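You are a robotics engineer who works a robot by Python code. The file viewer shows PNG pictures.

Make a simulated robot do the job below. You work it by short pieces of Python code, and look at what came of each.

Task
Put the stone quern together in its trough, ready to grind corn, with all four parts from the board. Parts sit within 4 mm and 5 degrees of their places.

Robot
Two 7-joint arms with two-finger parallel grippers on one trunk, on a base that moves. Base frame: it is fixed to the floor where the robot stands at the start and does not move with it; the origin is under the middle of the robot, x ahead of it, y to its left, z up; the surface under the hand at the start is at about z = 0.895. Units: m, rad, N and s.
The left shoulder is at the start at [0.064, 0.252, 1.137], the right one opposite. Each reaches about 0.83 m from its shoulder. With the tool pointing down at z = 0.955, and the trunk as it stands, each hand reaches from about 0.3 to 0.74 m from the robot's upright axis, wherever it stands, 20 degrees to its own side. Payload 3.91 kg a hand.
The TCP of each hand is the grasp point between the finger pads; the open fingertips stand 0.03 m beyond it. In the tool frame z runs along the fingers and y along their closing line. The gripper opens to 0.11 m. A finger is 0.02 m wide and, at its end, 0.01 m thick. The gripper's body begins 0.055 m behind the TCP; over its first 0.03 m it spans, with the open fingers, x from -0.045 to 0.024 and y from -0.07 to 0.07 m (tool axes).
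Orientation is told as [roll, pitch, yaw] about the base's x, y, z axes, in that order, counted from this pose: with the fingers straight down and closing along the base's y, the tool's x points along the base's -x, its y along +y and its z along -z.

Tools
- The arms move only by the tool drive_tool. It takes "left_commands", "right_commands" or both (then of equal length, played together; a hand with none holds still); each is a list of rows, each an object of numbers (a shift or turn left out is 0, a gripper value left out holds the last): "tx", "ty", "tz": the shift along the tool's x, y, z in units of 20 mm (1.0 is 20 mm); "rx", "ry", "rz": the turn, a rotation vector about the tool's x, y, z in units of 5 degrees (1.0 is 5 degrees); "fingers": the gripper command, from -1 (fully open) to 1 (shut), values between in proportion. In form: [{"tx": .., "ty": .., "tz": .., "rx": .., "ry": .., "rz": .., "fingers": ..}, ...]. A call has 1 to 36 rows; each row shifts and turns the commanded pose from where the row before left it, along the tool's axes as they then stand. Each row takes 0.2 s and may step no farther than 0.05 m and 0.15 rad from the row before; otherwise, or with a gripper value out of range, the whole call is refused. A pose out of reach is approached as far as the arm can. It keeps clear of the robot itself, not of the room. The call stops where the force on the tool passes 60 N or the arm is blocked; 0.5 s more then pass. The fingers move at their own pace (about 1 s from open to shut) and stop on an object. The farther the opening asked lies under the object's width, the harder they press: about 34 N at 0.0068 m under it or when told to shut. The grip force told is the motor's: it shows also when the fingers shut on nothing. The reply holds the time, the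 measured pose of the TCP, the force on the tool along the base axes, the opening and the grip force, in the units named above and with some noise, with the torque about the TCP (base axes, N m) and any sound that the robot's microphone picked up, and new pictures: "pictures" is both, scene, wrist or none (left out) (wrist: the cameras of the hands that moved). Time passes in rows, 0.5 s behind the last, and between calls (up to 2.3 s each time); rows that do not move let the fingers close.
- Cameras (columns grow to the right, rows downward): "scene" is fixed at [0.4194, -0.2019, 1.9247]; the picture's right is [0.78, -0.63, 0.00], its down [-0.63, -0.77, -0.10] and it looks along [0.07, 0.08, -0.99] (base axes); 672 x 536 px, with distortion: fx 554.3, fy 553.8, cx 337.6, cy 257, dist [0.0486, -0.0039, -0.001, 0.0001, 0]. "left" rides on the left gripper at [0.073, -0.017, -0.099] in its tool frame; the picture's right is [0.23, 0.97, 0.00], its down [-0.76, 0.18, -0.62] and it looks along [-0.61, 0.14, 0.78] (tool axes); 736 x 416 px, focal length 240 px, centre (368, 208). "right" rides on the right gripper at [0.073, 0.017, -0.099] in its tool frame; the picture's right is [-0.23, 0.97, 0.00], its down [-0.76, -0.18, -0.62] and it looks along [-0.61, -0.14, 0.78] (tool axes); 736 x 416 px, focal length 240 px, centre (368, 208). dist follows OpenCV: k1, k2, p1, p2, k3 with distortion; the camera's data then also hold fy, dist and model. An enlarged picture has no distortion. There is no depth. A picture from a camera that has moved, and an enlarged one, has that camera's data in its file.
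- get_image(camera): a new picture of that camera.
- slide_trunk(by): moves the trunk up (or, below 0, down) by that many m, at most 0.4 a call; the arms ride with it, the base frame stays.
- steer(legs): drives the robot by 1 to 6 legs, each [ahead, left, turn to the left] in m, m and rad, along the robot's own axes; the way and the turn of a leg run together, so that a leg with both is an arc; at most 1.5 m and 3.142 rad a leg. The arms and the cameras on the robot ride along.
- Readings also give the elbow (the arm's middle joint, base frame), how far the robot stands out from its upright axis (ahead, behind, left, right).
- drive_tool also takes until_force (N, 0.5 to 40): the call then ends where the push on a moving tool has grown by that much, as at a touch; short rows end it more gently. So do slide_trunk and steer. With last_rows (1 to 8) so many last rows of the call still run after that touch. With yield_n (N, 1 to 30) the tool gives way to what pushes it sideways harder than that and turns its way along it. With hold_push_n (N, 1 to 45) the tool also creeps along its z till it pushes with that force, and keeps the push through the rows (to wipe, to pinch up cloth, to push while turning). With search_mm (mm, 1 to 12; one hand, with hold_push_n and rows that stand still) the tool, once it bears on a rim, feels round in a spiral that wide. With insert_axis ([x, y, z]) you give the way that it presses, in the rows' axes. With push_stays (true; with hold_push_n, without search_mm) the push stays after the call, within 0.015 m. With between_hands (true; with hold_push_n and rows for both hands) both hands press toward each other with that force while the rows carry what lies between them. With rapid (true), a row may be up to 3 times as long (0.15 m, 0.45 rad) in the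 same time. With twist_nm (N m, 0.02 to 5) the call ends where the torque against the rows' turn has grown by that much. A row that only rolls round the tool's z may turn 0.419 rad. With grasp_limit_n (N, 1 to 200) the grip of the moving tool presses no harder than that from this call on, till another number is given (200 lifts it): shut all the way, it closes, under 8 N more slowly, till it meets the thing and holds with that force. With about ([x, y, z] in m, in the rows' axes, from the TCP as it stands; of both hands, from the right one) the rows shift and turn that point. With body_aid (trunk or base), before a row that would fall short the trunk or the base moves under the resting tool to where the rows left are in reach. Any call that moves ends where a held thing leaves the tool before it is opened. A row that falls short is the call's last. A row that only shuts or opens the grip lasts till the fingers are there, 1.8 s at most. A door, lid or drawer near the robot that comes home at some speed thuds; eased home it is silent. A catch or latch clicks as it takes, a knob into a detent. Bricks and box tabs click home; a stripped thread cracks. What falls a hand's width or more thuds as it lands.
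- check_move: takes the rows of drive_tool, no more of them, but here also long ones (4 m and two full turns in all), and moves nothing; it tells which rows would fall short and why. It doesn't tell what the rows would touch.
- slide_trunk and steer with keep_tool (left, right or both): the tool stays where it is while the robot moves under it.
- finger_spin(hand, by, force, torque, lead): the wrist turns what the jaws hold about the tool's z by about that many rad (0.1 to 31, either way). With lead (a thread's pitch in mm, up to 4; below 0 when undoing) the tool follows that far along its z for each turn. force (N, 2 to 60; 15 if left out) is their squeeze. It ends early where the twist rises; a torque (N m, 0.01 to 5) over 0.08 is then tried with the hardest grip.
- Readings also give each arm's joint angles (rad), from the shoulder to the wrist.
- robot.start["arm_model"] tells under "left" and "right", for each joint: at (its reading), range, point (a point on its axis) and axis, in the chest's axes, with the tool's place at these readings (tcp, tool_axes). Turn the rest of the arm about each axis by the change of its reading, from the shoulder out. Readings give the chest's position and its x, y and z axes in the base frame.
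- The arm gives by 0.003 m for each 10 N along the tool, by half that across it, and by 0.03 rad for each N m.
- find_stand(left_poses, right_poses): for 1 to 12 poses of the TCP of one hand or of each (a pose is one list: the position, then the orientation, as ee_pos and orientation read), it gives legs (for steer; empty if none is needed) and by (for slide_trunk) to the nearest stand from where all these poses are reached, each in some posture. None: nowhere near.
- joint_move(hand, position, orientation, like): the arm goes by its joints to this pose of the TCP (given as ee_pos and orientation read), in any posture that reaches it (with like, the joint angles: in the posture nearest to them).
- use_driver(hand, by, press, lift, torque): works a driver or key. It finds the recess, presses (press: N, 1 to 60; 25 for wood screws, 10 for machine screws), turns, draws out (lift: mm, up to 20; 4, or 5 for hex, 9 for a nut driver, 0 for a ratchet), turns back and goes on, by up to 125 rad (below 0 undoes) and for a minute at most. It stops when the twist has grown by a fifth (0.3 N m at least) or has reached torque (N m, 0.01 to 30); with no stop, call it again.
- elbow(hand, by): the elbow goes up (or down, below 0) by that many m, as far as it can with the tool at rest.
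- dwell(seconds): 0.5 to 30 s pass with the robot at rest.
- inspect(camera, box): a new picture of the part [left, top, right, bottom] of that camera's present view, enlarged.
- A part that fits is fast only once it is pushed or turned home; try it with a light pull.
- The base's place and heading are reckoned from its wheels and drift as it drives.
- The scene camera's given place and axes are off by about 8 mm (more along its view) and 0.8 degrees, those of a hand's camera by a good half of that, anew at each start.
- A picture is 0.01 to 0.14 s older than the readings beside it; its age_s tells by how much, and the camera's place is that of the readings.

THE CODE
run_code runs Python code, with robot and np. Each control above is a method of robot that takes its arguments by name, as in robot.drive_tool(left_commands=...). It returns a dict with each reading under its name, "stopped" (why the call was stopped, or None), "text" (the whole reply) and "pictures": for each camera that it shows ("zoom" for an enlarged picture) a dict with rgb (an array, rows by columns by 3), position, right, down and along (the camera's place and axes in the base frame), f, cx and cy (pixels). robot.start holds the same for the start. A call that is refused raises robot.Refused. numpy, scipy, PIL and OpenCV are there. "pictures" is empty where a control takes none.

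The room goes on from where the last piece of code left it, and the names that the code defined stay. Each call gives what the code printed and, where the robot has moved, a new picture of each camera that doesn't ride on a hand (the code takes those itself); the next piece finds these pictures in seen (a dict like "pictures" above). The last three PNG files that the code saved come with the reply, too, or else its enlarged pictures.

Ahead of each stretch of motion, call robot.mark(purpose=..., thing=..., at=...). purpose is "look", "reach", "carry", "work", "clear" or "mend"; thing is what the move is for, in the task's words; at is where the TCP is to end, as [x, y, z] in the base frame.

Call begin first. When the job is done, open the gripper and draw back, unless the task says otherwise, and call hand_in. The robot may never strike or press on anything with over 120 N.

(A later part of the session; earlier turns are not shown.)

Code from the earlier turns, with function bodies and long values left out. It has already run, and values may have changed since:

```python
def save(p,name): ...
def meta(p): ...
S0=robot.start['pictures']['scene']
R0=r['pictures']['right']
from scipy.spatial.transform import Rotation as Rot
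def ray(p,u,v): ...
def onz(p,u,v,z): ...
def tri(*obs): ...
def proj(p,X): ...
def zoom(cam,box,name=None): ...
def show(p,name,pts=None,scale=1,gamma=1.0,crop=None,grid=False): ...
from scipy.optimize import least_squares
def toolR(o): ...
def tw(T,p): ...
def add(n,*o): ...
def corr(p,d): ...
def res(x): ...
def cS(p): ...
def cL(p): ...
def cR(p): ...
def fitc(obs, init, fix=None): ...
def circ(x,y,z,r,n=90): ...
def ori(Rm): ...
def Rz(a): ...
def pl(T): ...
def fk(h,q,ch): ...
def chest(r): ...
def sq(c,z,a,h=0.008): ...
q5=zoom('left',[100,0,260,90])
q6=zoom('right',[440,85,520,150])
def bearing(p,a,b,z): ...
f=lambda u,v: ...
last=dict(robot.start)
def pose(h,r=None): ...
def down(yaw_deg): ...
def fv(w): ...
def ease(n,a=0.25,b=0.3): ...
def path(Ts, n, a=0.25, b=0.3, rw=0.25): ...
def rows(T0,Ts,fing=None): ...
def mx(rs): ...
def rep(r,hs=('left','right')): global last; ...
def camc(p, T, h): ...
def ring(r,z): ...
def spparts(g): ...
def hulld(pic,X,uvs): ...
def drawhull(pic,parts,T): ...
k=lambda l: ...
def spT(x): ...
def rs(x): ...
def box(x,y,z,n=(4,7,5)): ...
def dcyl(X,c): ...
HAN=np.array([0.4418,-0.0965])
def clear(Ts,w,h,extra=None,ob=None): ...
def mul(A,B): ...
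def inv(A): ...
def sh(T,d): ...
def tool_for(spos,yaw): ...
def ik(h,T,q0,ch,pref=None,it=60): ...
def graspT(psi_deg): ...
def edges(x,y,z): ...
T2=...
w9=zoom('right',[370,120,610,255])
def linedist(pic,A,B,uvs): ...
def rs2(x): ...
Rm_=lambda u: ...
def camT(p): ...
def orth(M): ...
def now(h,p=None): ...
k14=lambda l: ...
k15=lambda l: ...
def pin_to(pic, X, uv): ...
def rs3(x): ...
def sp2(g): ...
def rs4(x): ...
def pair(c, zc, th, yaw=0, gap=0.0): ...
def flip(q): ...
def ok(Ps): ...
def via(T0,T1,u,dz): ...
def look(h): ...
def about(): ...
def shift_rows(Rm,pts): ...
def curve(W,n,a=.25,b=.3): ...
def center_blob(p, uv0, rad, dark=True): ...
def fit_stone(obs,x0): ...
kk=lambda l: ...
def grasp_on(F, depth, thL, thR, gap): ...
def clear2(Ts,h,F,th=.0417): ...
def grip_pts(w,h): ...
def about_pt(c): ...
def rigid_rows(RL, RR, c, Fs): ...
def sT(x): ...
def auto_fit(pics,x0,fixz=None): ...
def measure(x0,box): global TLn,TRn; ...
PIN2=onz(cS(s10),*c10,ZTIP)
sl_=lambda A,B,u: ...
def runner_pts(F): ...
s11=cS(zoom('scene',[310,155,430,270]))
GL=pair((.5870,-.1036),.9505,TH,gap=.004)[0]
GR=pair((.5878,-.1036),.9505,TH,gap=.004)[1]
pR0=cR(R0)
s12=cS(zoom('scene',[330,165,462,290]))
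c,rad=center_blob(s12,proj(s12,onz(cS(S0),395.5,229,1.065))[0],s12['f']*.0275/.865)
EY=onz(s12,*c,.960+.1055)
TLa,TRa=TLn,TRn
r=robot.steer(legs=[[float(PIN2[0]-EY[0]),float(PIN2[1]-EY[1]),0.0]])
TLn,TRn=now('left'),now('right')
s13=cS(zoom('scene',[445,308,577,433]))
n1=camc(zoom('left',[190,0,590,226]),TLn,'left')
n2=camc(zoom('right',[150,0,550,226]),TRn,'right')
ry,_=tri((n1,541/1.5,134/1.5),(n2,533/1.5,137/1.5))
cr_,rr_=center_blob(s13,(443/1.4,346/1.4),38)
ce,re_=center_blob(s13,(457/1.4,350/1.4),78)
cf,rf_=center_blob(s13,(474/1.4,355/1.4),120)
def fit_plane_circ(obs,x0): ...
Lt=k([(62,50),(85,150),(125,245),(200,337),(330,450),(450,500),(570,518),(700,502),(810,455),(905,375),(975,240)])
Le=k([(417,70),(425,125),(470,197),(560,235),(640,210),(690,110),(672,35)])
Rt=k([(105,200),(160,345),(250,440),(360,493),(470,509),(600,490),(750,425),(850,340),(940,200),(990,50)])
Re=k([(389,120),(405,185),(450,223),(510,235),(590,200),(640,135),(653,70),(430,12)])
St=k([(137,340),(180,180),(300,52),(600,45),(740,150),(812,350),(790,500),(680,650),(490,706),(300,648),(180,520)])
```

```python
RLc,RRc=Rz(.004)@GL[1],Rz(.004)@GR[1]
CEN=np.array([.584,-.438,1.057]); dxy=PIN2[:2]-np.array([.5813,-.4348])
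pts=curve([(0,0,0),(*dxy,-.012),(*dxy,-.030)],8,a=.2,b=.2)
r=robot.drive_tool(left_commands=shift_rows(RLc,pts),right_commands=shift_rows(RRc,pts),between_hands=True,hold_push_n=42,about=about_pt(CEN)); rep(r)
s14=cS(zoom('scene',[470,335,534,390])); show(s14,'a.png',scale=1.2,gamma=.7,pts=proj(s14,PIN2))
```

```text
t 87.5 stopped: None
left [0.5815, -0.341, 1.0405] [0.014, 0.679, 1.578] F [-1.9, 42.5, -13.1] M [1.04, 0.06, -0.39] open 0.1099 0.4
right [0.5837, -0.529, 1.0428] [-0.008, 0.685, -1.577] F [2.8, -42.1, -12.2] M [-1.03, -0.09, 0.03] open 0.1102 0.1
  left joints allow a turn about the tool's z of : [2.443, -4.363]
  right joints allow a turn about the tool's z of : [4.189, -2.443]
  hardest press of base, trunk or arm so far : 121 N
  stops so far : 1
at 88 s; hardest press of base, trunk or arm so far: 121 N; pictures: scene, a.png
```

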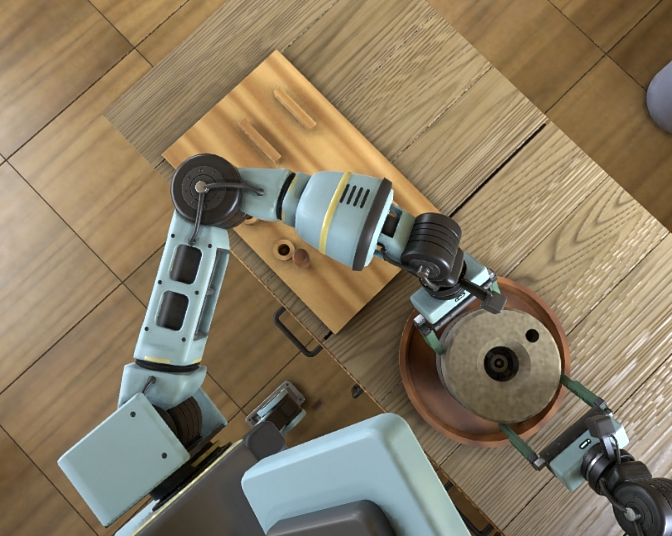

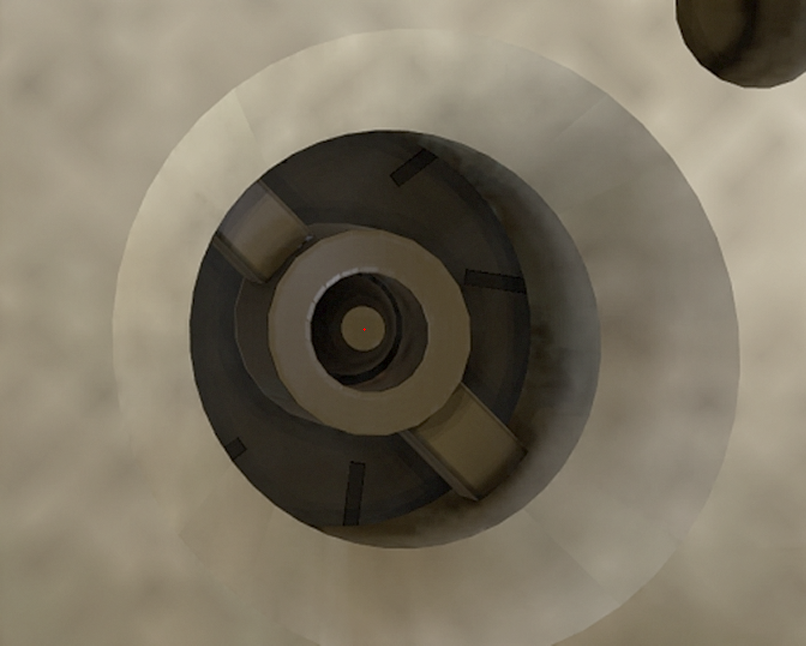

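```python
pts=curve([(0,0,0),(0,0,-.024)],7,a=.2,b=.4)
r=robot.drive_tool(left_commands=shift_rows(RLc,pts),right_commands=shift_rows(RRc,pts),between_hands=True,hold_push_n=42,about=about_pt(CEN-[0,0,.03])); rep(r)
```

```text
t 89.1 stopped: None
left [0.5813, -0.3405, 1.0284] [0.006, 0.701, 1.571] F [-1.0, 42.1, 7.7] M [0.47, 0.26, -0.48] open 0.1099 0.8
right [0.5841, -0.5304, 1.029] [-0.001, 0.704, -1.574] F [2.1, -42.9, 7.8] M [-0.5, 0.14, 0.09] open 0.1102 0.2
  left joints allow a turn about the tool's z of : [2.443, -4.538]
  right joints allow a turn about the tool's z of : [4.189, -2.269]
  hardest press of base, trunk or arm so far : 121 N
  stops so far : 1
at 89 s; hardest press of base, trunk or arm so far: 121 N; pictures: scene
```

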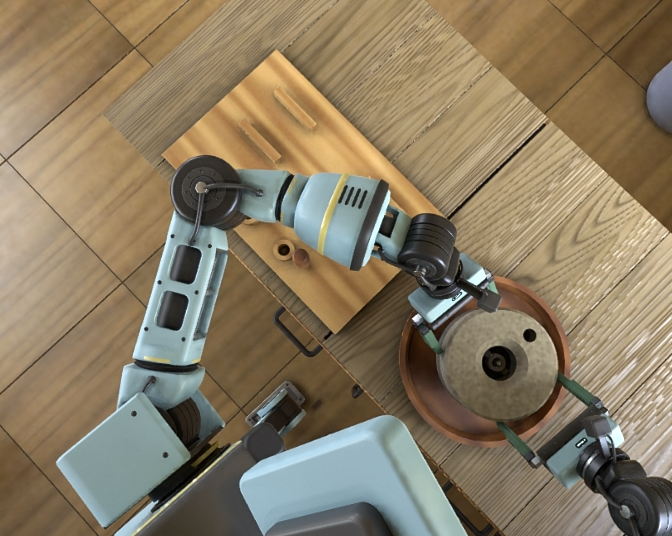

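```python
def prof(p,uv,c):
    o,d=ray(p,*uv); t=((c-o[:2])@d[:2])/(d[:2]@d[:2]); X=o+t*d; return round(float(X[2]),4),round(float(np.cross(np.r_[d[:2]/np.linalg.norm(d[:2]),0],np.r_[X[:2]-c,0])[2]),4)
p9=camc(w9,T2,'right')
print([prof(p9,uv,HAN) for uv in k([(436,0),(479,160),(483,280),(538,515)])]); print([prof(p9,uv,HAN) for uv in k([(624,0),(655,93),(722,192),(836,470)])])
print([prof(cL(q5),uv,HAN) for uv in k([(800,83),(712,77),(645,48),(335,3),(170,17)])]); print([prof(cL(q5),uv,HAN) for uv in k([(840,236),(768,245),(722,278),(480,327),(340,328)])])
print([prof(cR(q6),uv,HAN) for uv in k([(440,172),(492,218),(550,235),(680,330),(740,410)])]); print([prof(cR(q6),uv,HAN) for uv in k([(358,255),(403,310),(415,355),(490,458)])])
ch,rh=center_blob(s11,(633/1.4,196/1.4),28); print('hole',onz(s11,*ch,.9729),rh/s11['f']*.97)
s15=cS(zoom('scene',[270,230,326,275])); show(s15,'a.png',pts=np.vstack([proj(s15,circ(*HAN,1.031,.011,30)),proj(s15,circ(*HAN,.9065,.0095,30))]))
s16=cS(zoom('scene',[490,315,554,375])); show(s16,'b.png',gamma=.6)
```

```text
[(0.918, -0.011), (0.9415, -0.0113), (0.957, -0.0145), (0.9861, -0.0156)]
[(0.9282, 0.0086), (0.9409, 0.0085), (0.9551, 0.0114), (0.9875, 0.0126)]
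[(0.9084, -0.0083), (0.9338, -0.0086), (0.9491, -0.0115), (1.0068, -0.0138), (1.0307, -0.0117)]
[(0.9122, 0.0111), (0.9351, 0.0112), (0.9517, 0.0143), (1.0074, 0.0157), (1.0289, 0.014)]
[(0.9086, 0.0092), (0.9367, 0.0091), (0.957, 0.0127), (1.0074, 0.0141), (1.0335, 0.0114)]
[(0.908, -0.0094), (0.9374, -0.0102), (0.9535, -0.0135), (0.9967, -0.0154)]
hole [ 0.6521 -0.0966  0.9729] 0.010442340847832111
at 89 s; hardest press of base, trunk or arm so far: 121 N; pictures: a.png, b.png
```

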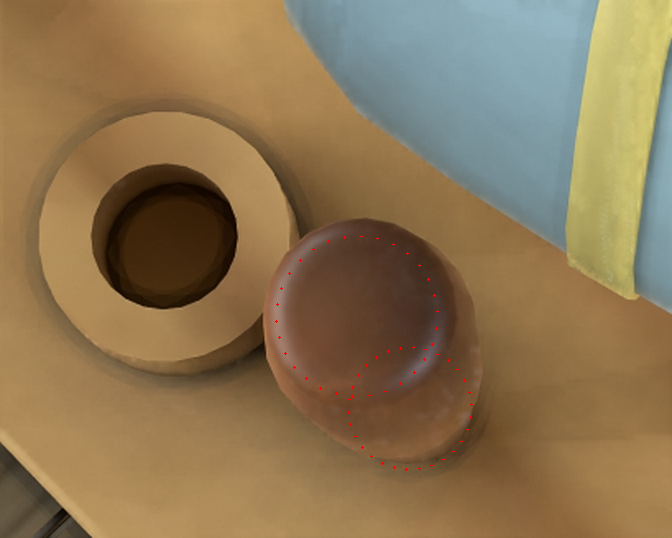

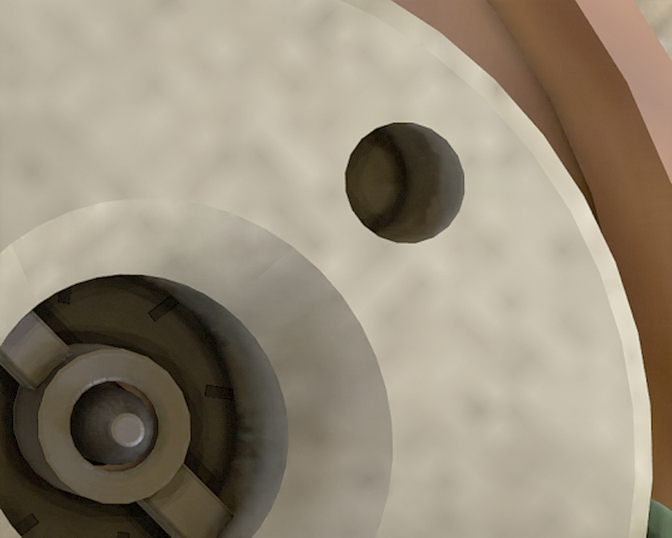

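```python
CH=chest(last); TLn,TRn=now('left'),now('right'); ODO=np.array([.003,-.0035,0])
RUNC=np.array([.5815,-.4328])+ODO[:2]; HANo=np.array([.443,-.0965])+ODO[:2]
def toolL(th,yaw=0,sg=1):
    s,co=np.sin(np.radians(th)),np.cos(np.radians(th)); zt=np.array([0,-sg*s,-co]); xt=np.array([0,-sg*co,s]); return Rz(np.radians(yaw))@np.c_[xt,np.cross(zt,xt),zt]
RH=toolL(40,10); TgH=(np.r_[HANo,1.004]-0.012*RH[:,2],RH); HovH=sh(TgH,(0,0,.065))
# commanded poses lie about 9 mm inside the measured ones while they squeeze
L0c=(TLn[0]+[0,-.009,-.003],RLc); R0c=(TRn[0]+[0,.009,-.003],RRc)
PL=path([L0c,(L0c[0]+[0,.03,.004],RLc),(np.array([.55,-.25,1.075]),RLc),(np.array([.475,-.125,1.092]),RH),HovH],18,a=.35,b=.3)
Rrest=(np.array([.60,-.605,1.085]),toolL(62,-8,-1))
PR=path([R0c,(R0c[0]+[0,-.03,.004],RRc),Rrest],10,a=.4,b=.3); PR+= [PR[-1]]*(len(PL)-len(PR))
OB={'handle':(*HANo,.015,.905,1.034),'runner':(*RUNC,.0897,.905,1.036),'ring1':(.432,-.0585,.021,.905,.93),'trough':(*RUNC,.15,.895,.935)}
print(clear(PL[3:],.11,'left'),clear(PL[8:],.06,'left'),clear(PR[3:],.11,'right'),clear([TgH],.06,'left'),sep='\n')
rl=rows(L0c,PL,[None]*6+[fv(.062)]*12); rr=rows(R0c,PR); print(mx(rl),mx(rr))
print([np.round(T[0]-L0c[0],4) for T in PL[:4]],[np.round(T[0]-R0c[0],4) for T in PR[:4]])
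print(robot.check_move(left_commands=rl,right_commands=rr)['text'])
HOLE=np.r_[RUNC+[.0641,.0051],1.033]
q=np.array(last['left_joint angles'])
for T in (HovH,TgH,(HOLE+[0,0,.0975+.02]-.012*RH[:,2],RH),(HOLE+[0,0,.0975-.03]-.012*RH[:,2],RH)):
    for _ in range(2): q,e1,e2=ik('left',T,q,CH)
    print(q.round(2),round(e1,4),(fk('left',q,CH)[2][3]-CH[0]).round(3))
```

```text
{'handle': 0.0401, 'runner': 0.0207, 'ring1': 0.1276, 'trough': 0.0702, 'zmin': 1.0052}
{'handle': 0.0212, 'runner': 0.1032, 'ring1': 0.1229, 'trough': 0.1287, 'zmin': 1.0488}
{'handle': 0.4232, 'runner': 0.0205, 'ring1': 0.4689, 'trough': 0.0692, 'zmin': 1.0042}
{'handle': 0.015, 'runner': 0.2483, 'ring1': 0.0624, 'trough': 0.1979, 'zmin': 0.9838}
(np.float64(0.0243), np.float64(0.027)) (np.float64(0.0146), np.float64(0.067))
[array([0.    , 0.0054, 0.0003]), array([0.    , 0.0145, 0.0013]), array([0.    , 0.0266, 0.0033]), array([-0.001 ,  0.0407,  0.0077])] [array([ 0.    , -0.005 ,  0.0002]), array([ 0.    , -0.0144,  0.0011]), array([ 0.    , -0.0268,  0.0032]), array([ 0.0003, -0.0392,  0.0071])]
every row is in reach
[ 2.22  1.59 -1.46  2.13 -0.9   1.35 -0.84] 0.0 [ 0.036  0.586 -0.002]
[ 2.12  1.63 -1.58  2.16 -0.98  1.2  -0.95] 0.0 [ 0.025  0.586 -0.008]
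[ 2.37  0.41 -1.58  1.37 -1.    1.12 -0.46] 0.0 [0.316 0.359 0.095]
[ 2.31  0.44 -1.62  1.44 -1.05  1.03 -0.46] 0.0 [0.319 0.368 0.073]
at 89 s; hardest press of base, trunk or arm so far: 121 N; pictures: scene
```

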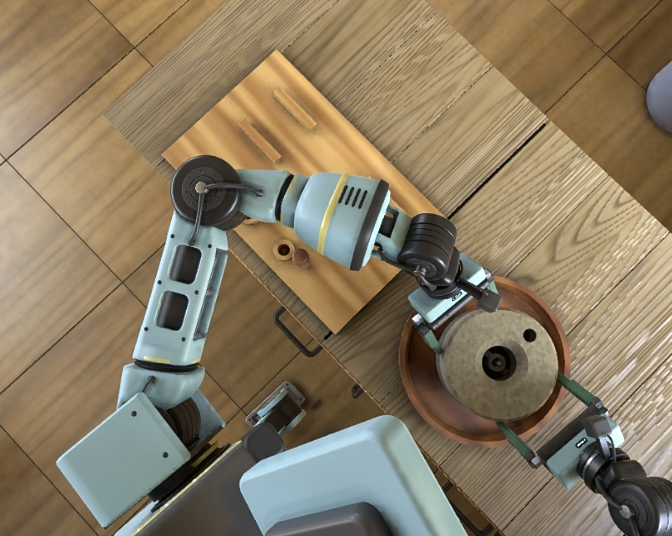

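```python
for th_,yw in ((40,-20),(40,-45),(30,0),(30,-25),(30,-45),(20,-20)):
    Rh=toolL(th_,yw); Tg_=(np.r_[HANo,1.004]-0.012*Rh[:,2],Rh); q=np.array(last['left_joint angles'])
    for T in path([TLn,sh(Tg_,(0,0,.065))],4)+[Tg_]: q,e1,e2=ik('left',T,q,CH)
    q1_=q.copy(); Rp=toolL(th_,10)
    for T in path([Tg_,(HOLE+[0,0,.1175]-.012*Rp[:,2],Rp)],4): q,e1,e2=ik('left',T,q,CH)
    print(th_,yw,q1_.round(2),'at hole',q.round(2),(fk('left',q,CH)[2][3]-CH[0]).round(3))
```

```text
40 -20 [ 2.06  1.43 -1.52  1.96 -0.86  1.51 -1.4 ] at hole [ 2.36  0.41 -1.55  1.37 -1.02  1.13 -0.45] [0.317 0.359 0.092]
40 -45 [ 2.1   1.26 -1.57  1.84 -0.85  1.74 -1.71] at hole [ 2.41  0.41 -1.63  1.37 -0.95  1.09 -0.48] [0.313 0.358 0.104]
30 0 [ 2.18  1.52 -1.58  2.14 -1.06  1.38 -0.97] at hole [ 2.38  0.31 -1.54  1.26 -1.08  1.32 -0.42] [0.322 0.328 0.102]
30 -25 [ 2.13  1.39 -1.54  2.01 -0.99  1.57 -1.36] at hole [ 2.39  0.31 -1.56  1.26 -1.07  1.31 -0.43] [0.321 0.328 0.105]
30 -45 [ 2.15  1.28 -1.58  1.94 -0.98  1.71 -1.64] at hole [ 2.43  0.31 -1.61  1.26 -1.02  1.28 -0.44] [0.318 0.328 0.113]
20 -20 [ 2.21  1.39 -1.58  2.11 -1.13  1.56 -1.17] at hole [ 2.42  0.21 -1.57  1.13 -1.11  1.48 -0.43] [0.324 0.292 0.116]
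at 89 s; hardest press of base, trunk or arm so far: 121 N; pictures: none, as the robot has not moved
```

```python
RH=toolL(40,-35); TgH=(np.r_[HANo,1.004]-0.012*RH[:,2],RH); HovH=sh(TgH,(0,0,.065))
PL=path([L0c,(L0c[0]+[0,.03,.004],RLc),(np.array([.555,-.25,1.075]),sl_((0,RLc),(0,RH),.2)),(np.array([.48,-.125,1.092]),sl_((0,RLc),(0,RH),.85)),HovH],18,a=.35,b=.3)
cl=clear(PL[3:6],.11,'left'),clear(PL[6:],.09,'left'),clear(PL[9:],.062,'left'); print(*cl,clear([TgH],.06,'left'),sep='\n')
rl=rows(L0c,PL,[None]*6+[fv(.062)]*12); print(mx(rl))
cm=robot.check_move(left_commands=rl,right_commands=rr)['text']; print(cm)
if 'every row' in cm and min(min(c.values()) for c in cl)>.012:
    robot.mark(purpose='reach',thing='handle',at=[float(v) for v in TgH[0]])
    r=robot.drive_tool(left_commands=rl,right_commands=rr); rep(r); print(r['left_joint angles'])
    pl_,TLn=look('left'); pr_,TRn=look('right'); print(TLn[0],HovH[0],ori(TLn[1]),ori(RH))
    show(pl_,'a.png',scale=1.5,pts=np.vstack([proj(pl_,circ(*HANo,1.033,.011,30)),proj(pl_,circ(*HANo,.9065,.0097,30))]))
    show(pr_,'b.png',scale=1.5,pts=np.vstack([proj(pr_,circ(*HOLE,.0104,20)),proj(pr_,circ(*RUNC,1.033,.0847))]))
```

```text
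{'handle': 0.1236, 'runner': 0.0196, 'ring1': 0.2166, 'trough': 0.07, 'zmin': 1.005}
{'handle': 0.0266, 'runner': 0.0592, 'ring1': 0.1192, 'trough': 0.1077, 'zmin': 1.042}
{'handle': 0.0204, 'runner': 0.1132, 'ring1': 0.1191, 'trough': 0.1357, 'zmin': 1.0488}
{'handle': 0.015, 'runner': 0.2292, 'ring1': 0.0546, 'trough': 0.1798, 'zmin': 0.9838}
(np.float64(0.024), np.float64(0.062))
every row is in reach
t 93.2 stopped: None
left [0.4511, -0.0965, 1.0772] [-0.004, 0.694, 0.952] F [0.0, 0.3, 0.0] M [-0.02, 0.01, 0.0] open 0.0623 0.1
right [0.5945, -0.5967, 1.0829] [0.006, 1.075, -1.704] F [0.6, 0.6, 0.7] M [0.01, 0.01, 0.02] open 0.1101 0.1
  left joints allow a turn about the tool's z of : [1.571, -4.538]
  right joints allow a turn about the tool's z of : [5.061, -2.094]
  hardest press of base, trunk or arm so far : 121 N
  stops so far : 1
[2.07, 1.299, -1.353, 1.855, -0.778, 1.785, -1.461]
[ 0.4482 -0.0974  1.0782] [ 0.4504 -0.0937  1.0782] [-0.004   0.6944  0.9501] [-0.      0.6981  0.9599]
at 93 s; hardest press of base, trunk or arm so far: 121 N; pictures: scene, a.png, b.png
```

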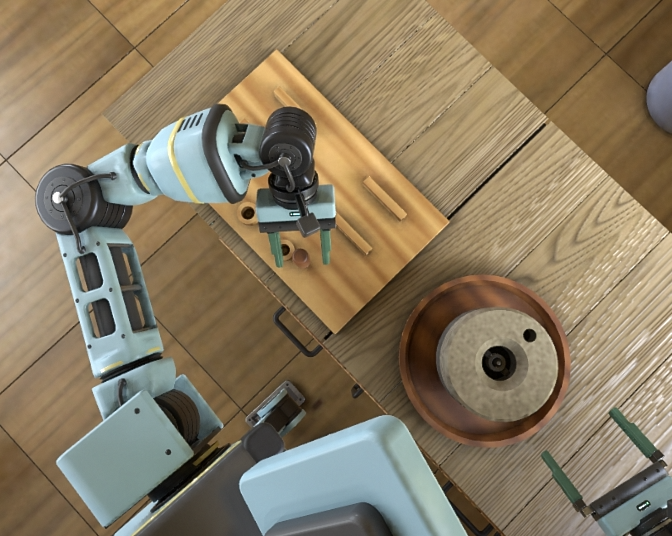

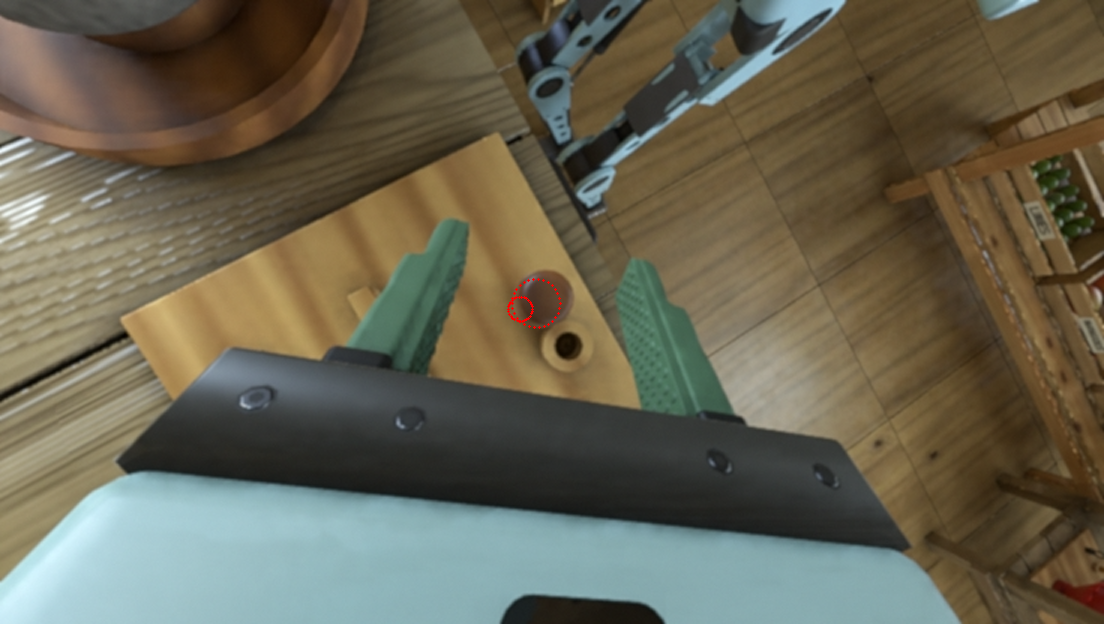

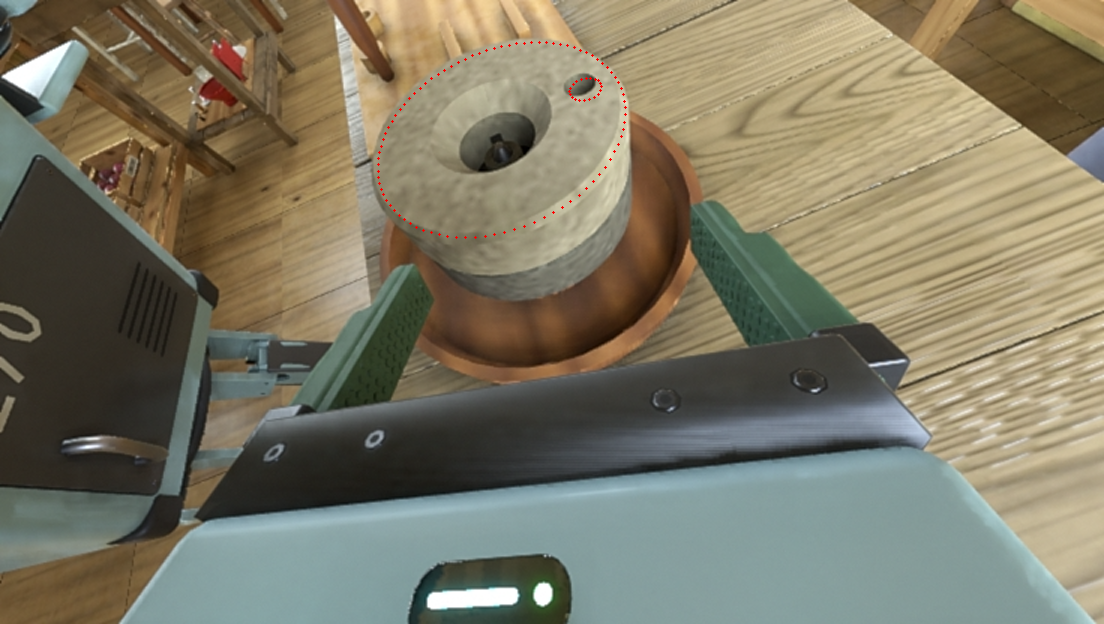

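```python
h1=camc(zoom('left',[320,165,410,235]),TLn,'left'); 
c0=proj(h1,onz(pl_,547/1.5,298/1.5,1.03))[0]; ch,rh=center_blob(h1,c0,h1['f']*.0132/.17); HT=onz(h1,*ch,1.027); print(ch,rh,HT,HANo)
show(h1,'a.png',scale=1.5,gamma=.7,pts=np.vstack([proj(h1,circ(*HT[:2],z_,r_,40)) for z_,r_ in((1.03,.0125),(1.007,.0147),(.9065,.0097))]))
h2=camc(zoom('right',[230,10,460,210]),TRn,'right'); show(h2,'b.png',scale=2,gamma=.8,crop=(120,0,620,416))
s17=cS(zoom('scene',[436,300,568,425])); show(s17,'c.png',scale=1.4,pts=proj(s17,runner_pts((np.r_[PIN2[:2],1.033],np.eye(3)))))
```

```text
[363.6163 197.9606] 109.64713232565518 [ 0.4396 -0.1001  1.027 ] [ 0.446 -0.1  ]
at 93 s; hardest press of base, trunk or arm so far: 121 N; pictures: a.png, b.png, c.png
```

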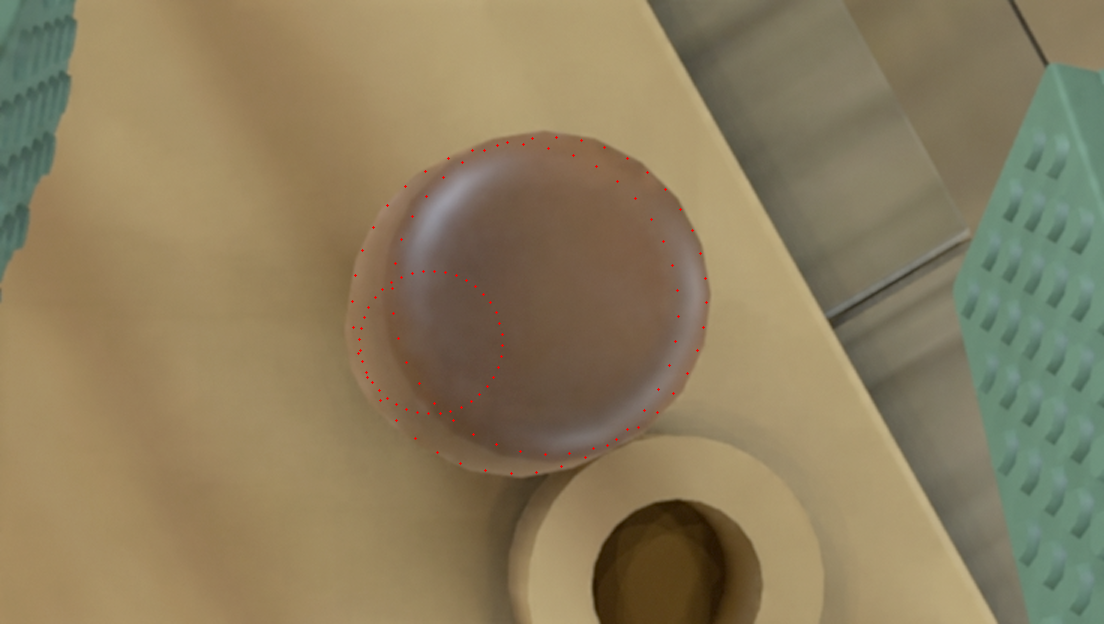

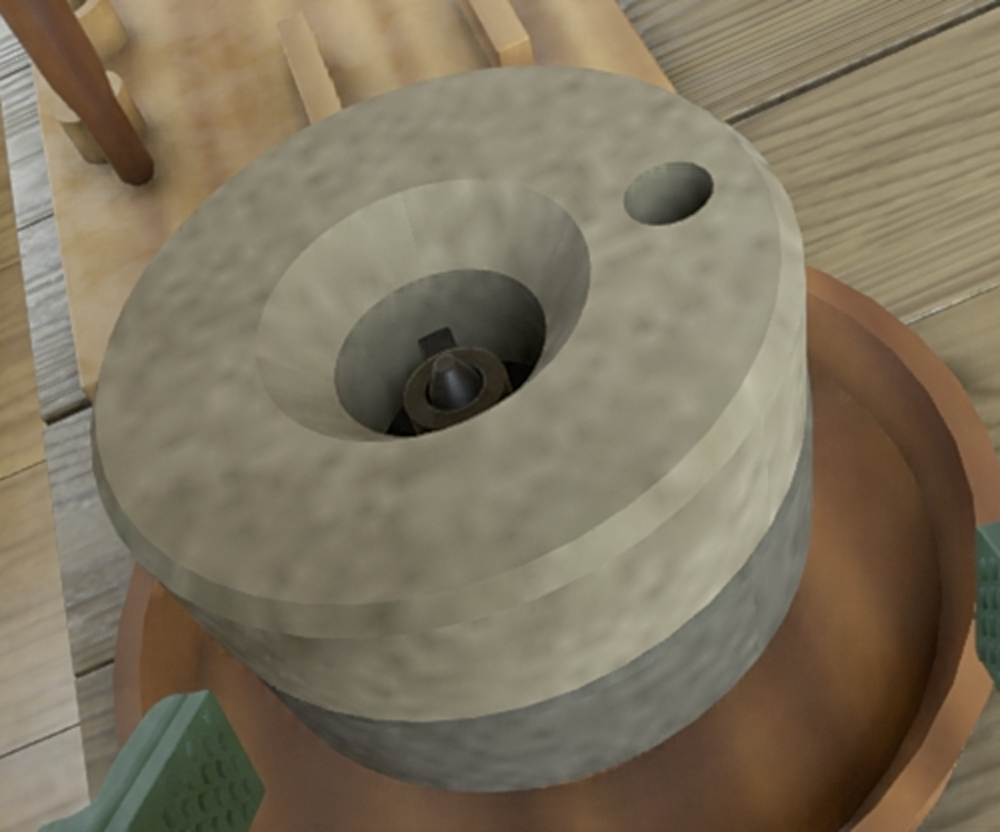

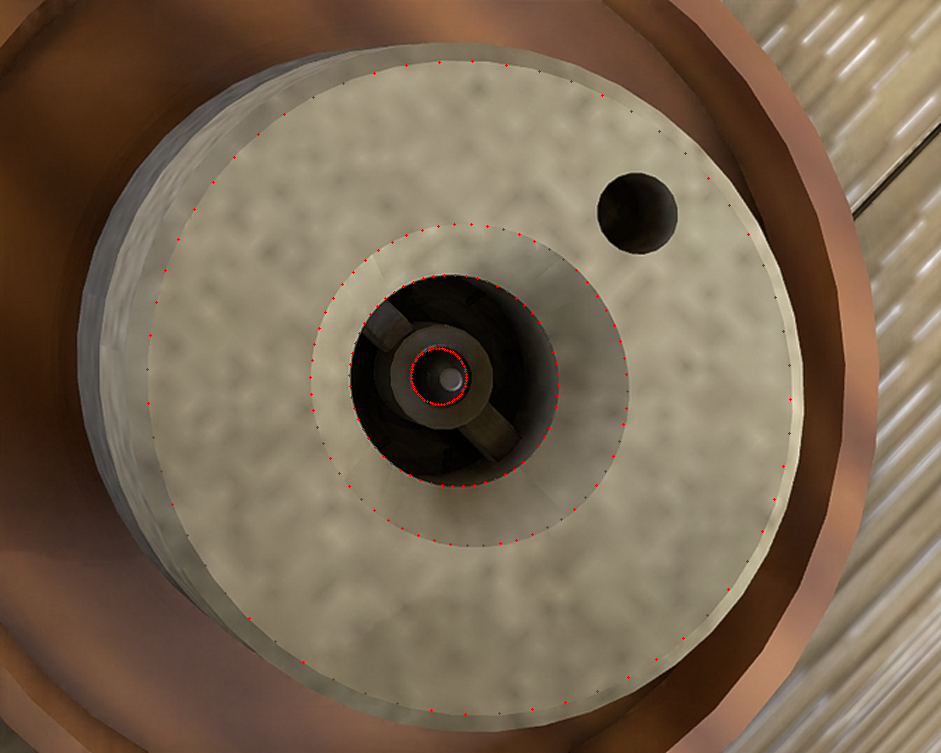

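```python
HANl=np.array([.4395,-.1001]); TgH=(np.r_[HANl,1.003]-0.012*RH[:,2],RH)
P=path([TLn,sh(TgH,(0,0,.03)),TgH],6,a=.25,b=.45); rl=rows(TLn,P,[None,None,None,fv(.052),fv(.046),fv(.046)])+[{'fingers':1.0}]
r=robot.drive_tool(left_commands=rl); rep(r,['left'])
pl_,TLh=look('left'); print(TLh[0],TgH[0],ori(TLh[1]))
h3=camc(zoom('left',[290,130,440,260]),TLh,'left'); show(h3,'a.png',scale=1.5,gamma=.7,pts=np.vstack([proj(h3,circ(*HANl,z_,r_,40)) for z_,r_ in((1.03,.0125),(1.007,.0147),(.9065,.0097))]))
s18=cS(zoom('scene',[270,230,326,275])); show(s18,'b.png',pts=np.vstack([proj(s18,circ(.443,-.0965,1.031,.011,30)),proj(s18,circ(.443,-.0965,.9065,.0095,30))]))
h4=camc(zoom('right',[190,0,300,62]),TRn,'right'); save(h4,'c.png')
```

```text
t 95.2 stopped: None
left [0.4457, -0.093, 1.0102] [0.008, 0.704, 0.965] F [1.3, -0.4, -0.2] M [0.02, 0.03, -0.01] open 0.0283 33.8
  left joints allow a turn about the tool's z of : [1.396, -4.538]
  hardest press of base, trunk or arm so far : 121 N
  stops so far : 1
[ 0.4451 -0.0944  1.012 ] [ 0.4439 -0.0938  1.0122] [0.0066 0.7026 0.9624]
at 95 s; hardest press of base, trunk or arm so far: 121 N; pictures: scene, a.png, b.png, c.png
```

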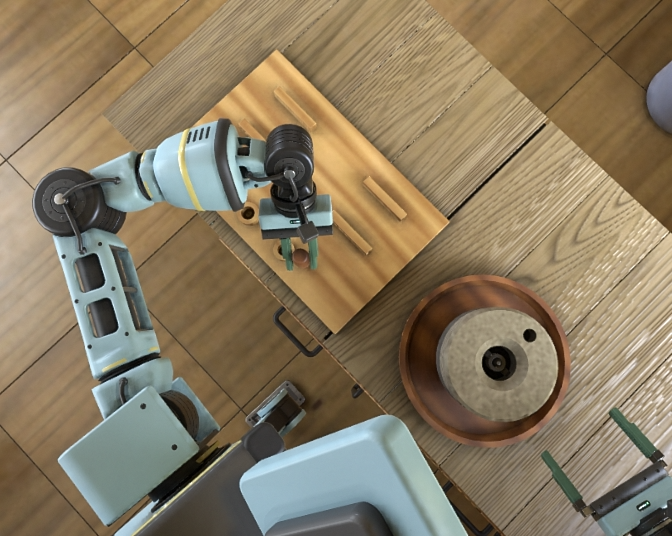

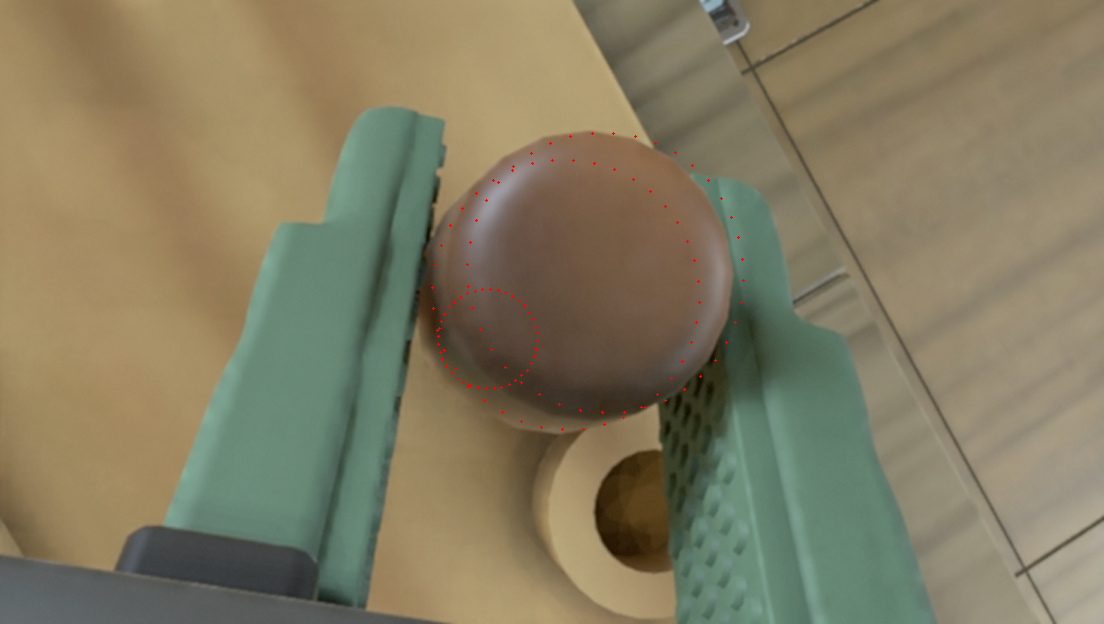

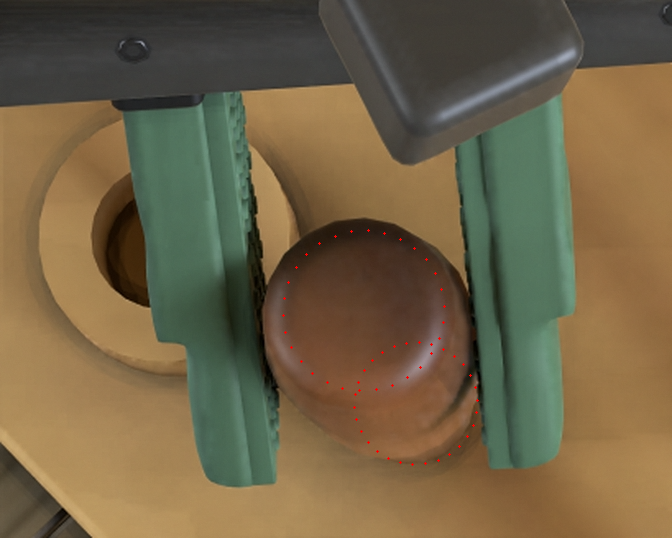

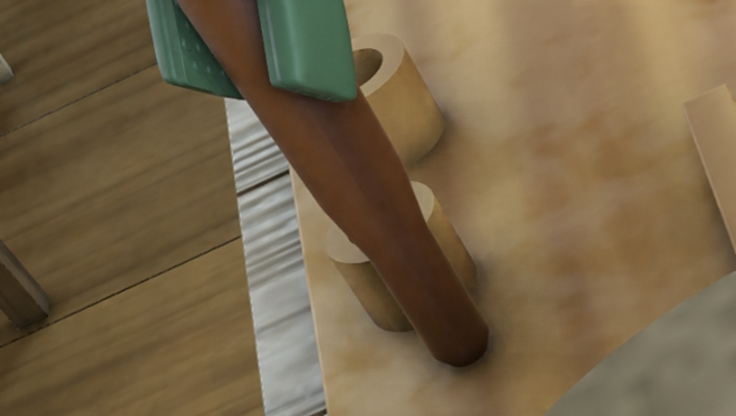

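```python
HH=mul(inv(TLh),(np.array([.4403,-.1005,.9065]),np.eye(3)))
ch,rh=center_blob(s17,(638/1.4,213/1.4),29); ZR=1.033; HOs=onz(s17,*ch,ZR); print(HOs,rh/s17['f']*.92)
HOl=HOs+np.array([.0025,-.004,0])
def tool_h(p,yaw): return mul((np.array(p,float),Rz(np.radians(yaw))),inv(HH))
W=[TLh,tool_h((.443,-.104,.95),1),tool_h((.50,-.19,1.04),12),tool_h((.61,-.37,1.07),34),tool_h(HOl+[-.001,.002,.025],40),tool_h(HOl+[0,0,.010],40)]
P=path(W,22,a=.2,b=.3); rl=rows(TLh,P); print(mx(rl))
HP=np.vstack([ring(.0097,0)[::10],ring(.0097,.03)[::10],ring(.0147,.06)[::10]]); HP=HH[0]+HP@HH[1].T
OB={'runner':(*RUNC,.0897,.905,1.034),'ring1':(.429,-.0585,.021,.905,.93),'trough':(*RUNC,.15,.895,.935),'batten':(.55,-.10,.055,.9,.932)}
print(clear(P,.028,'left'),clear(P,.028,'left',extra=HP))
cm=robot.check_move(left_commands=rl+rows(P[-1],[sh(P[-1],(0,0,-.042))]))['text']; print(cm)
q=np.array(last['left_joint angles'])
for T in P[::4]+[P[-1]]: q,e1,e2=ik('left',T,q,CH)
print(q.round(2))
if 'every row' in cm and q[1]>0.25:
    robot.mark(purpose='carry',thing='handle',at=[float(v) for v in tool_h(HOl-[0,0,.03],40)[0]])
    r=robot.drive_tool(left_commands=rl); rep(r,['left']); print(r['left_joint angles'])
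    TLn,TRn=now('left'),now('right'); print(TLn[0],P[-1][0],mul(TLn,HH))
    h5=camc(zoom('right',[335,0,425,75]),TRn,'right'); show(h5,'a.png',scale=2,gamma=.8,crop=(110,0,630,416))
    s19=cS(zoom('scene',[510,305,574,360])); show(s19,'b.png',scale=1.4,gamma=.7)
    h6=camc(zoom('left',[290,130,440,260]),TLn,'left'); show(h6,'c.png',scale=1.5,gamma=.7)
```

```text
[ 0.645  -0.4277  1.033 ] 0.011062745883067495
(np.float64(0.0298), np.float64(0.048))
{'runner': 0.085, 'ring1': 0.0614, 'trough': 0.184, 'batten': 0.0693, 'zmin': 0.99} {'runner': 0.009, 'ring1': 0.0134, 'trough': 0.108, 'batten': 0.0443, 'zmin': 0.914}
every row is in reach
[ 2.31  0.4  -1.52  1.33 -0.99  1.17 -0.56]
t 100.0 stopped: None
left [0.649, -0.4227, 1.1452] [0.009, 0.703, 1.665] F [-0.1, -0.4, -0.6] M [-0.04, -0.02, -0.01] open 0.0282 33.6
  left joints allow a turn about the tool's z of : [2.443, -4.189]
  hardest press of base, trunk or arm so far : 121 N
  stops so far : 1
[2.321, 0.403, -1.518, 1.335, -0.997, 1.178, -0.555]
[ 0.6484 -0.4256  1.1487] [ 0.6473 -0.424   1.1485] (array([ 0.6487, -0.4333,  1.0432]), array([[ 0.7635, -0.6458,  0.0002],
       [ 0.6458,  0.7635, -0.0001],
       [-0.0001,  0.0003,  1.    ]]))
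at 100 s; hardest press of base, trunk or arm so far: 121 N; pictures: scene, a.png, b.png, c.png
```

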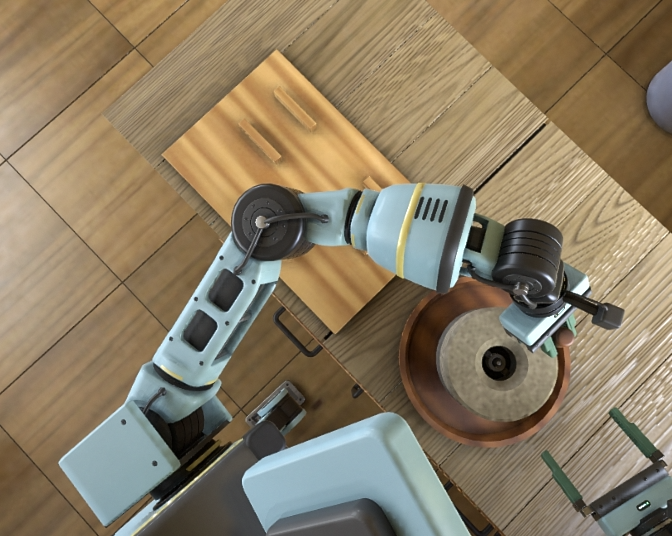

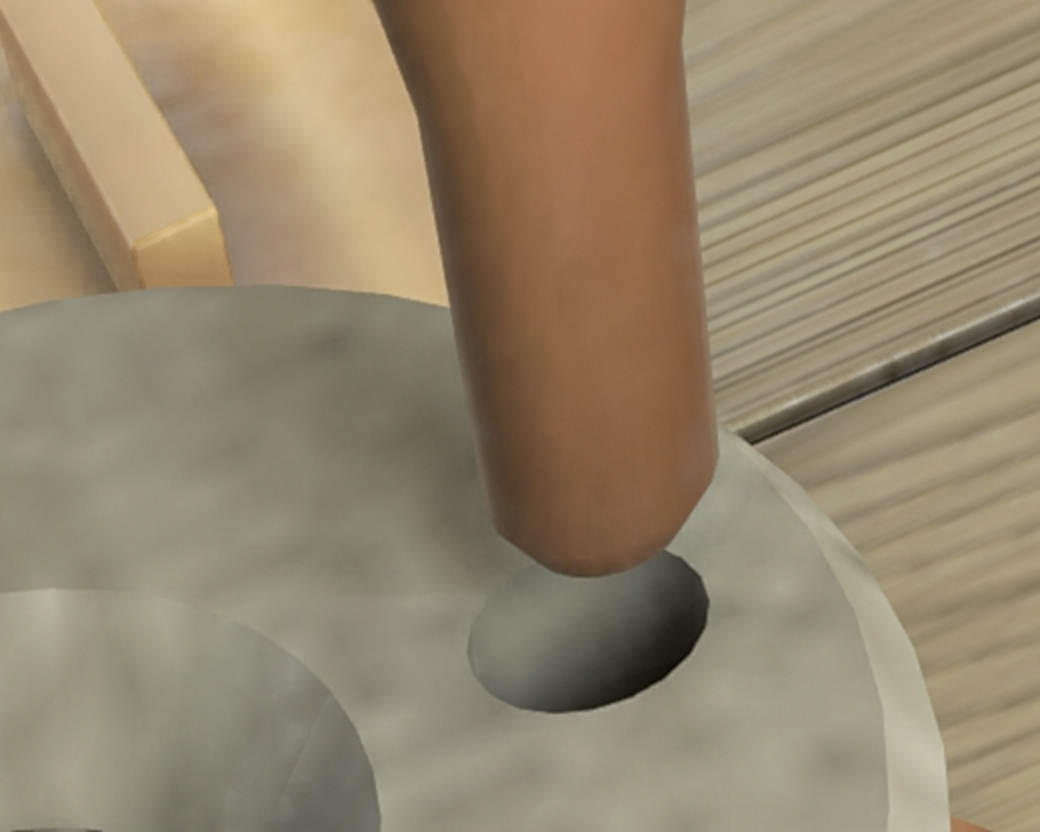

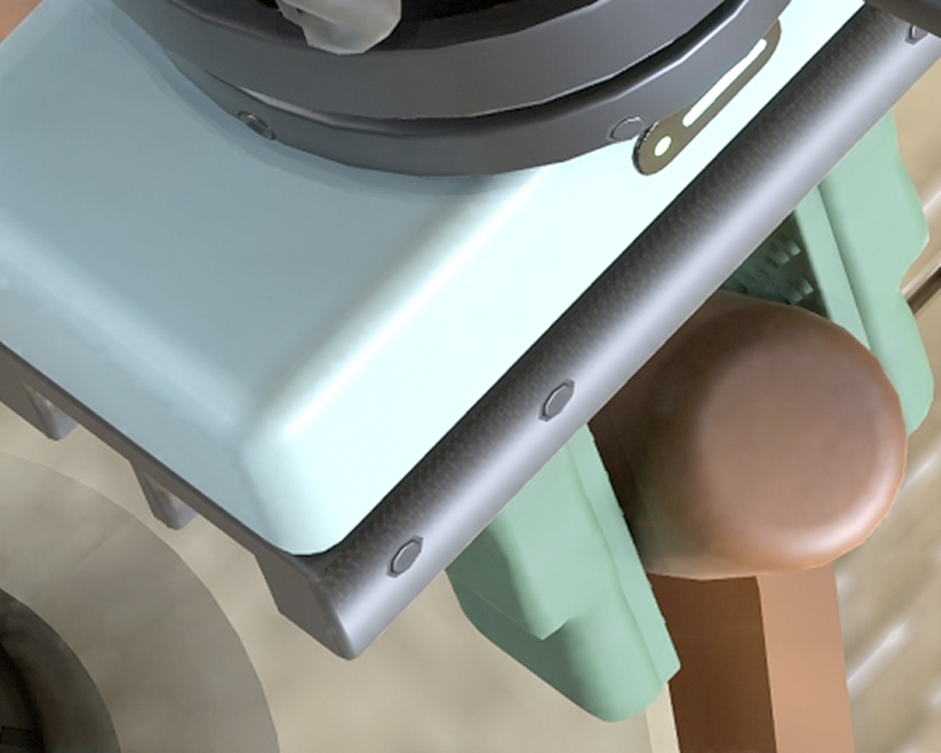

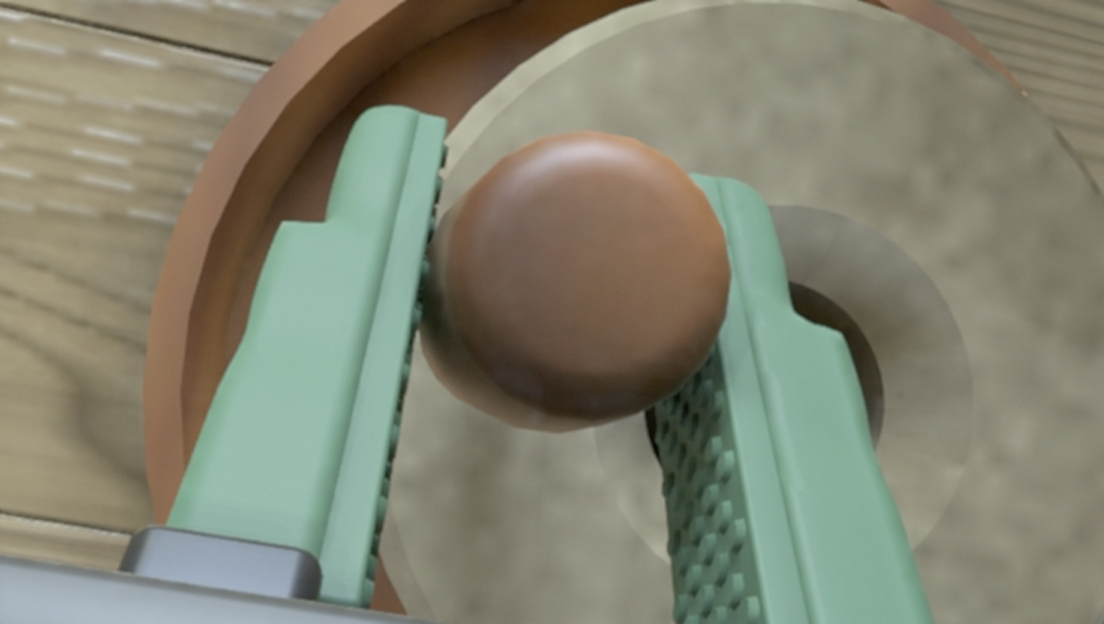

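```python
k5=lambda l:np.array(l,float)/2+[110,0]
ho=fitc([(h5,k5([(468,650),(500,700),(555,713),(650,685),(709,605),(695,565),(480,610)]))],[.648,-.43,1.033,.0106],{2:1.033}); print('hole R',ho)
cH=ho[0][:2]
print([prof(h5,uv,cH) for uv in k5([(421,130),(455,330),(495,520)])],[prof(h5,uv,cH) for uv in k5([(682,50),(703,280),(718,455)])])
print('dir of view',(cH-h5['position'][:2])/np.linalg.norm(cH-h5['position'][:2]))
# left camera: runner's circles
Lt=k([(446,170),(520,85),(610,35),(700,12),(800,5)]); Lf=k([(775,205),(860,225),(935,295),(972,390),(960,480),(596,440),(615,510)]); Le=k([(795,283),(850,325),(883,400),(878,440)])
def f(x):
    return np.array([np.linalg.norm(onz(h6,*uv,1.033+dz)[:2]-x)-rad for dz,rad,l in((0,.0847,Lt),(0,.0417,Lf),(-.0133,.0275,Le)) for uv in l])*1000
s=least_squares(f,RUNC); print('runner L',s.x,s.fun.round(1),'hole L',s.x+HOs[:2]-PIN2[:2],'peg L',mul(TLn,HH)[0])
print('top by scene',onz(s19,782/1.4,441/1.4,1.0432+.1245),'at pick',onz(s18,359,309,.9065+.1245),'hole',HOs)
```

```text
hole R (array([ 0.6466, -0.4257,  1.033 ,  0.0108]), np.float64(0.0002))
[(1.0742, 0.0071), (1.0599, 0.0071), (1.0442, 0.0065)] [(1.075, -0.0127), (1.059, -0.0127), (1.0453, -0.0127)]
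dir of view [0.177  0.9842]
runner L [ 0.5829 -0.4386] [ 1.   1.5  0.5 -0.5  0.2  0.2 -0.1 -0.5  1.   1.5 -0.4  1.2  0.1 -0.9  0.6  0.7] hole L [ 0.6469 -0.4337] peg L [ 0.6487 -0.4333  1.0432]
top by scene [ 0.6464 -0.4274  1.1677] at pick [ 0.4427 -0.0959  1.031 ] hole [ 0.645  -0.4277  1.033 ]
at 100 s; hardest press of base, trunk or arm so far: 121 N; pictures: none, as the robot has not moved
```

```python
Rc=P[-1][1]
pts=curve([(0,0,0),(-.0026,.0003,-.008)],2,a=.01,b=.01)+[np.array([-.0026,.0003,-.008-.0045*i]) for i in range(1,9)]
r=robot.drive_tool(left_commands=shift_rows(Rc,pts),until_force=8); rep(r,['left'])
TLn2=now('left'); print('moved',TLn2[0]-TLn[0],mul(TLn2,HH)[0])
h7=camc(zoom('right',[335,0,425,75]),TRn,'right'); show(h7,'a.png',scale=2,gamma=.8,crop=(110,0,630,416))
h8=camc(zoom('left',[290,130,440,260]),TLn2,'left'); show(h8,'b.png',scale=1.5,gamma=.7)
```

```text
t 102.9 stopped: stopped in row 10 (left hand): the force on the tool changed by as much as was asked; the commanded pose now lies on the row's line, as far along as the tool got
left [0.6446, -0.4217, 1.1084] [0.006, 0.709, 1.664] F [-0.3, -0.6, 1.8] M [0.04, -0.05, 0.0] open 0.0282 34.4
  left joints allow a turn about the tool's z of : [2.443, -4.189]
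  hardest press of base, trunk or arm so far : 121 N
  stops so far : 1
  stopped in row 10 (left hand) : the force on the tool changed by as much as was asked; the commanded pose now lies on the row's line, as far along as the tool got
moved [-0.0027  0.0008 -0.039 ] [ 0.6463 -0.4332  1.0043]
at 103 s; hardest press of base, trunk or arm so far: 121 N; pictures: scene, a.png, b.png
```

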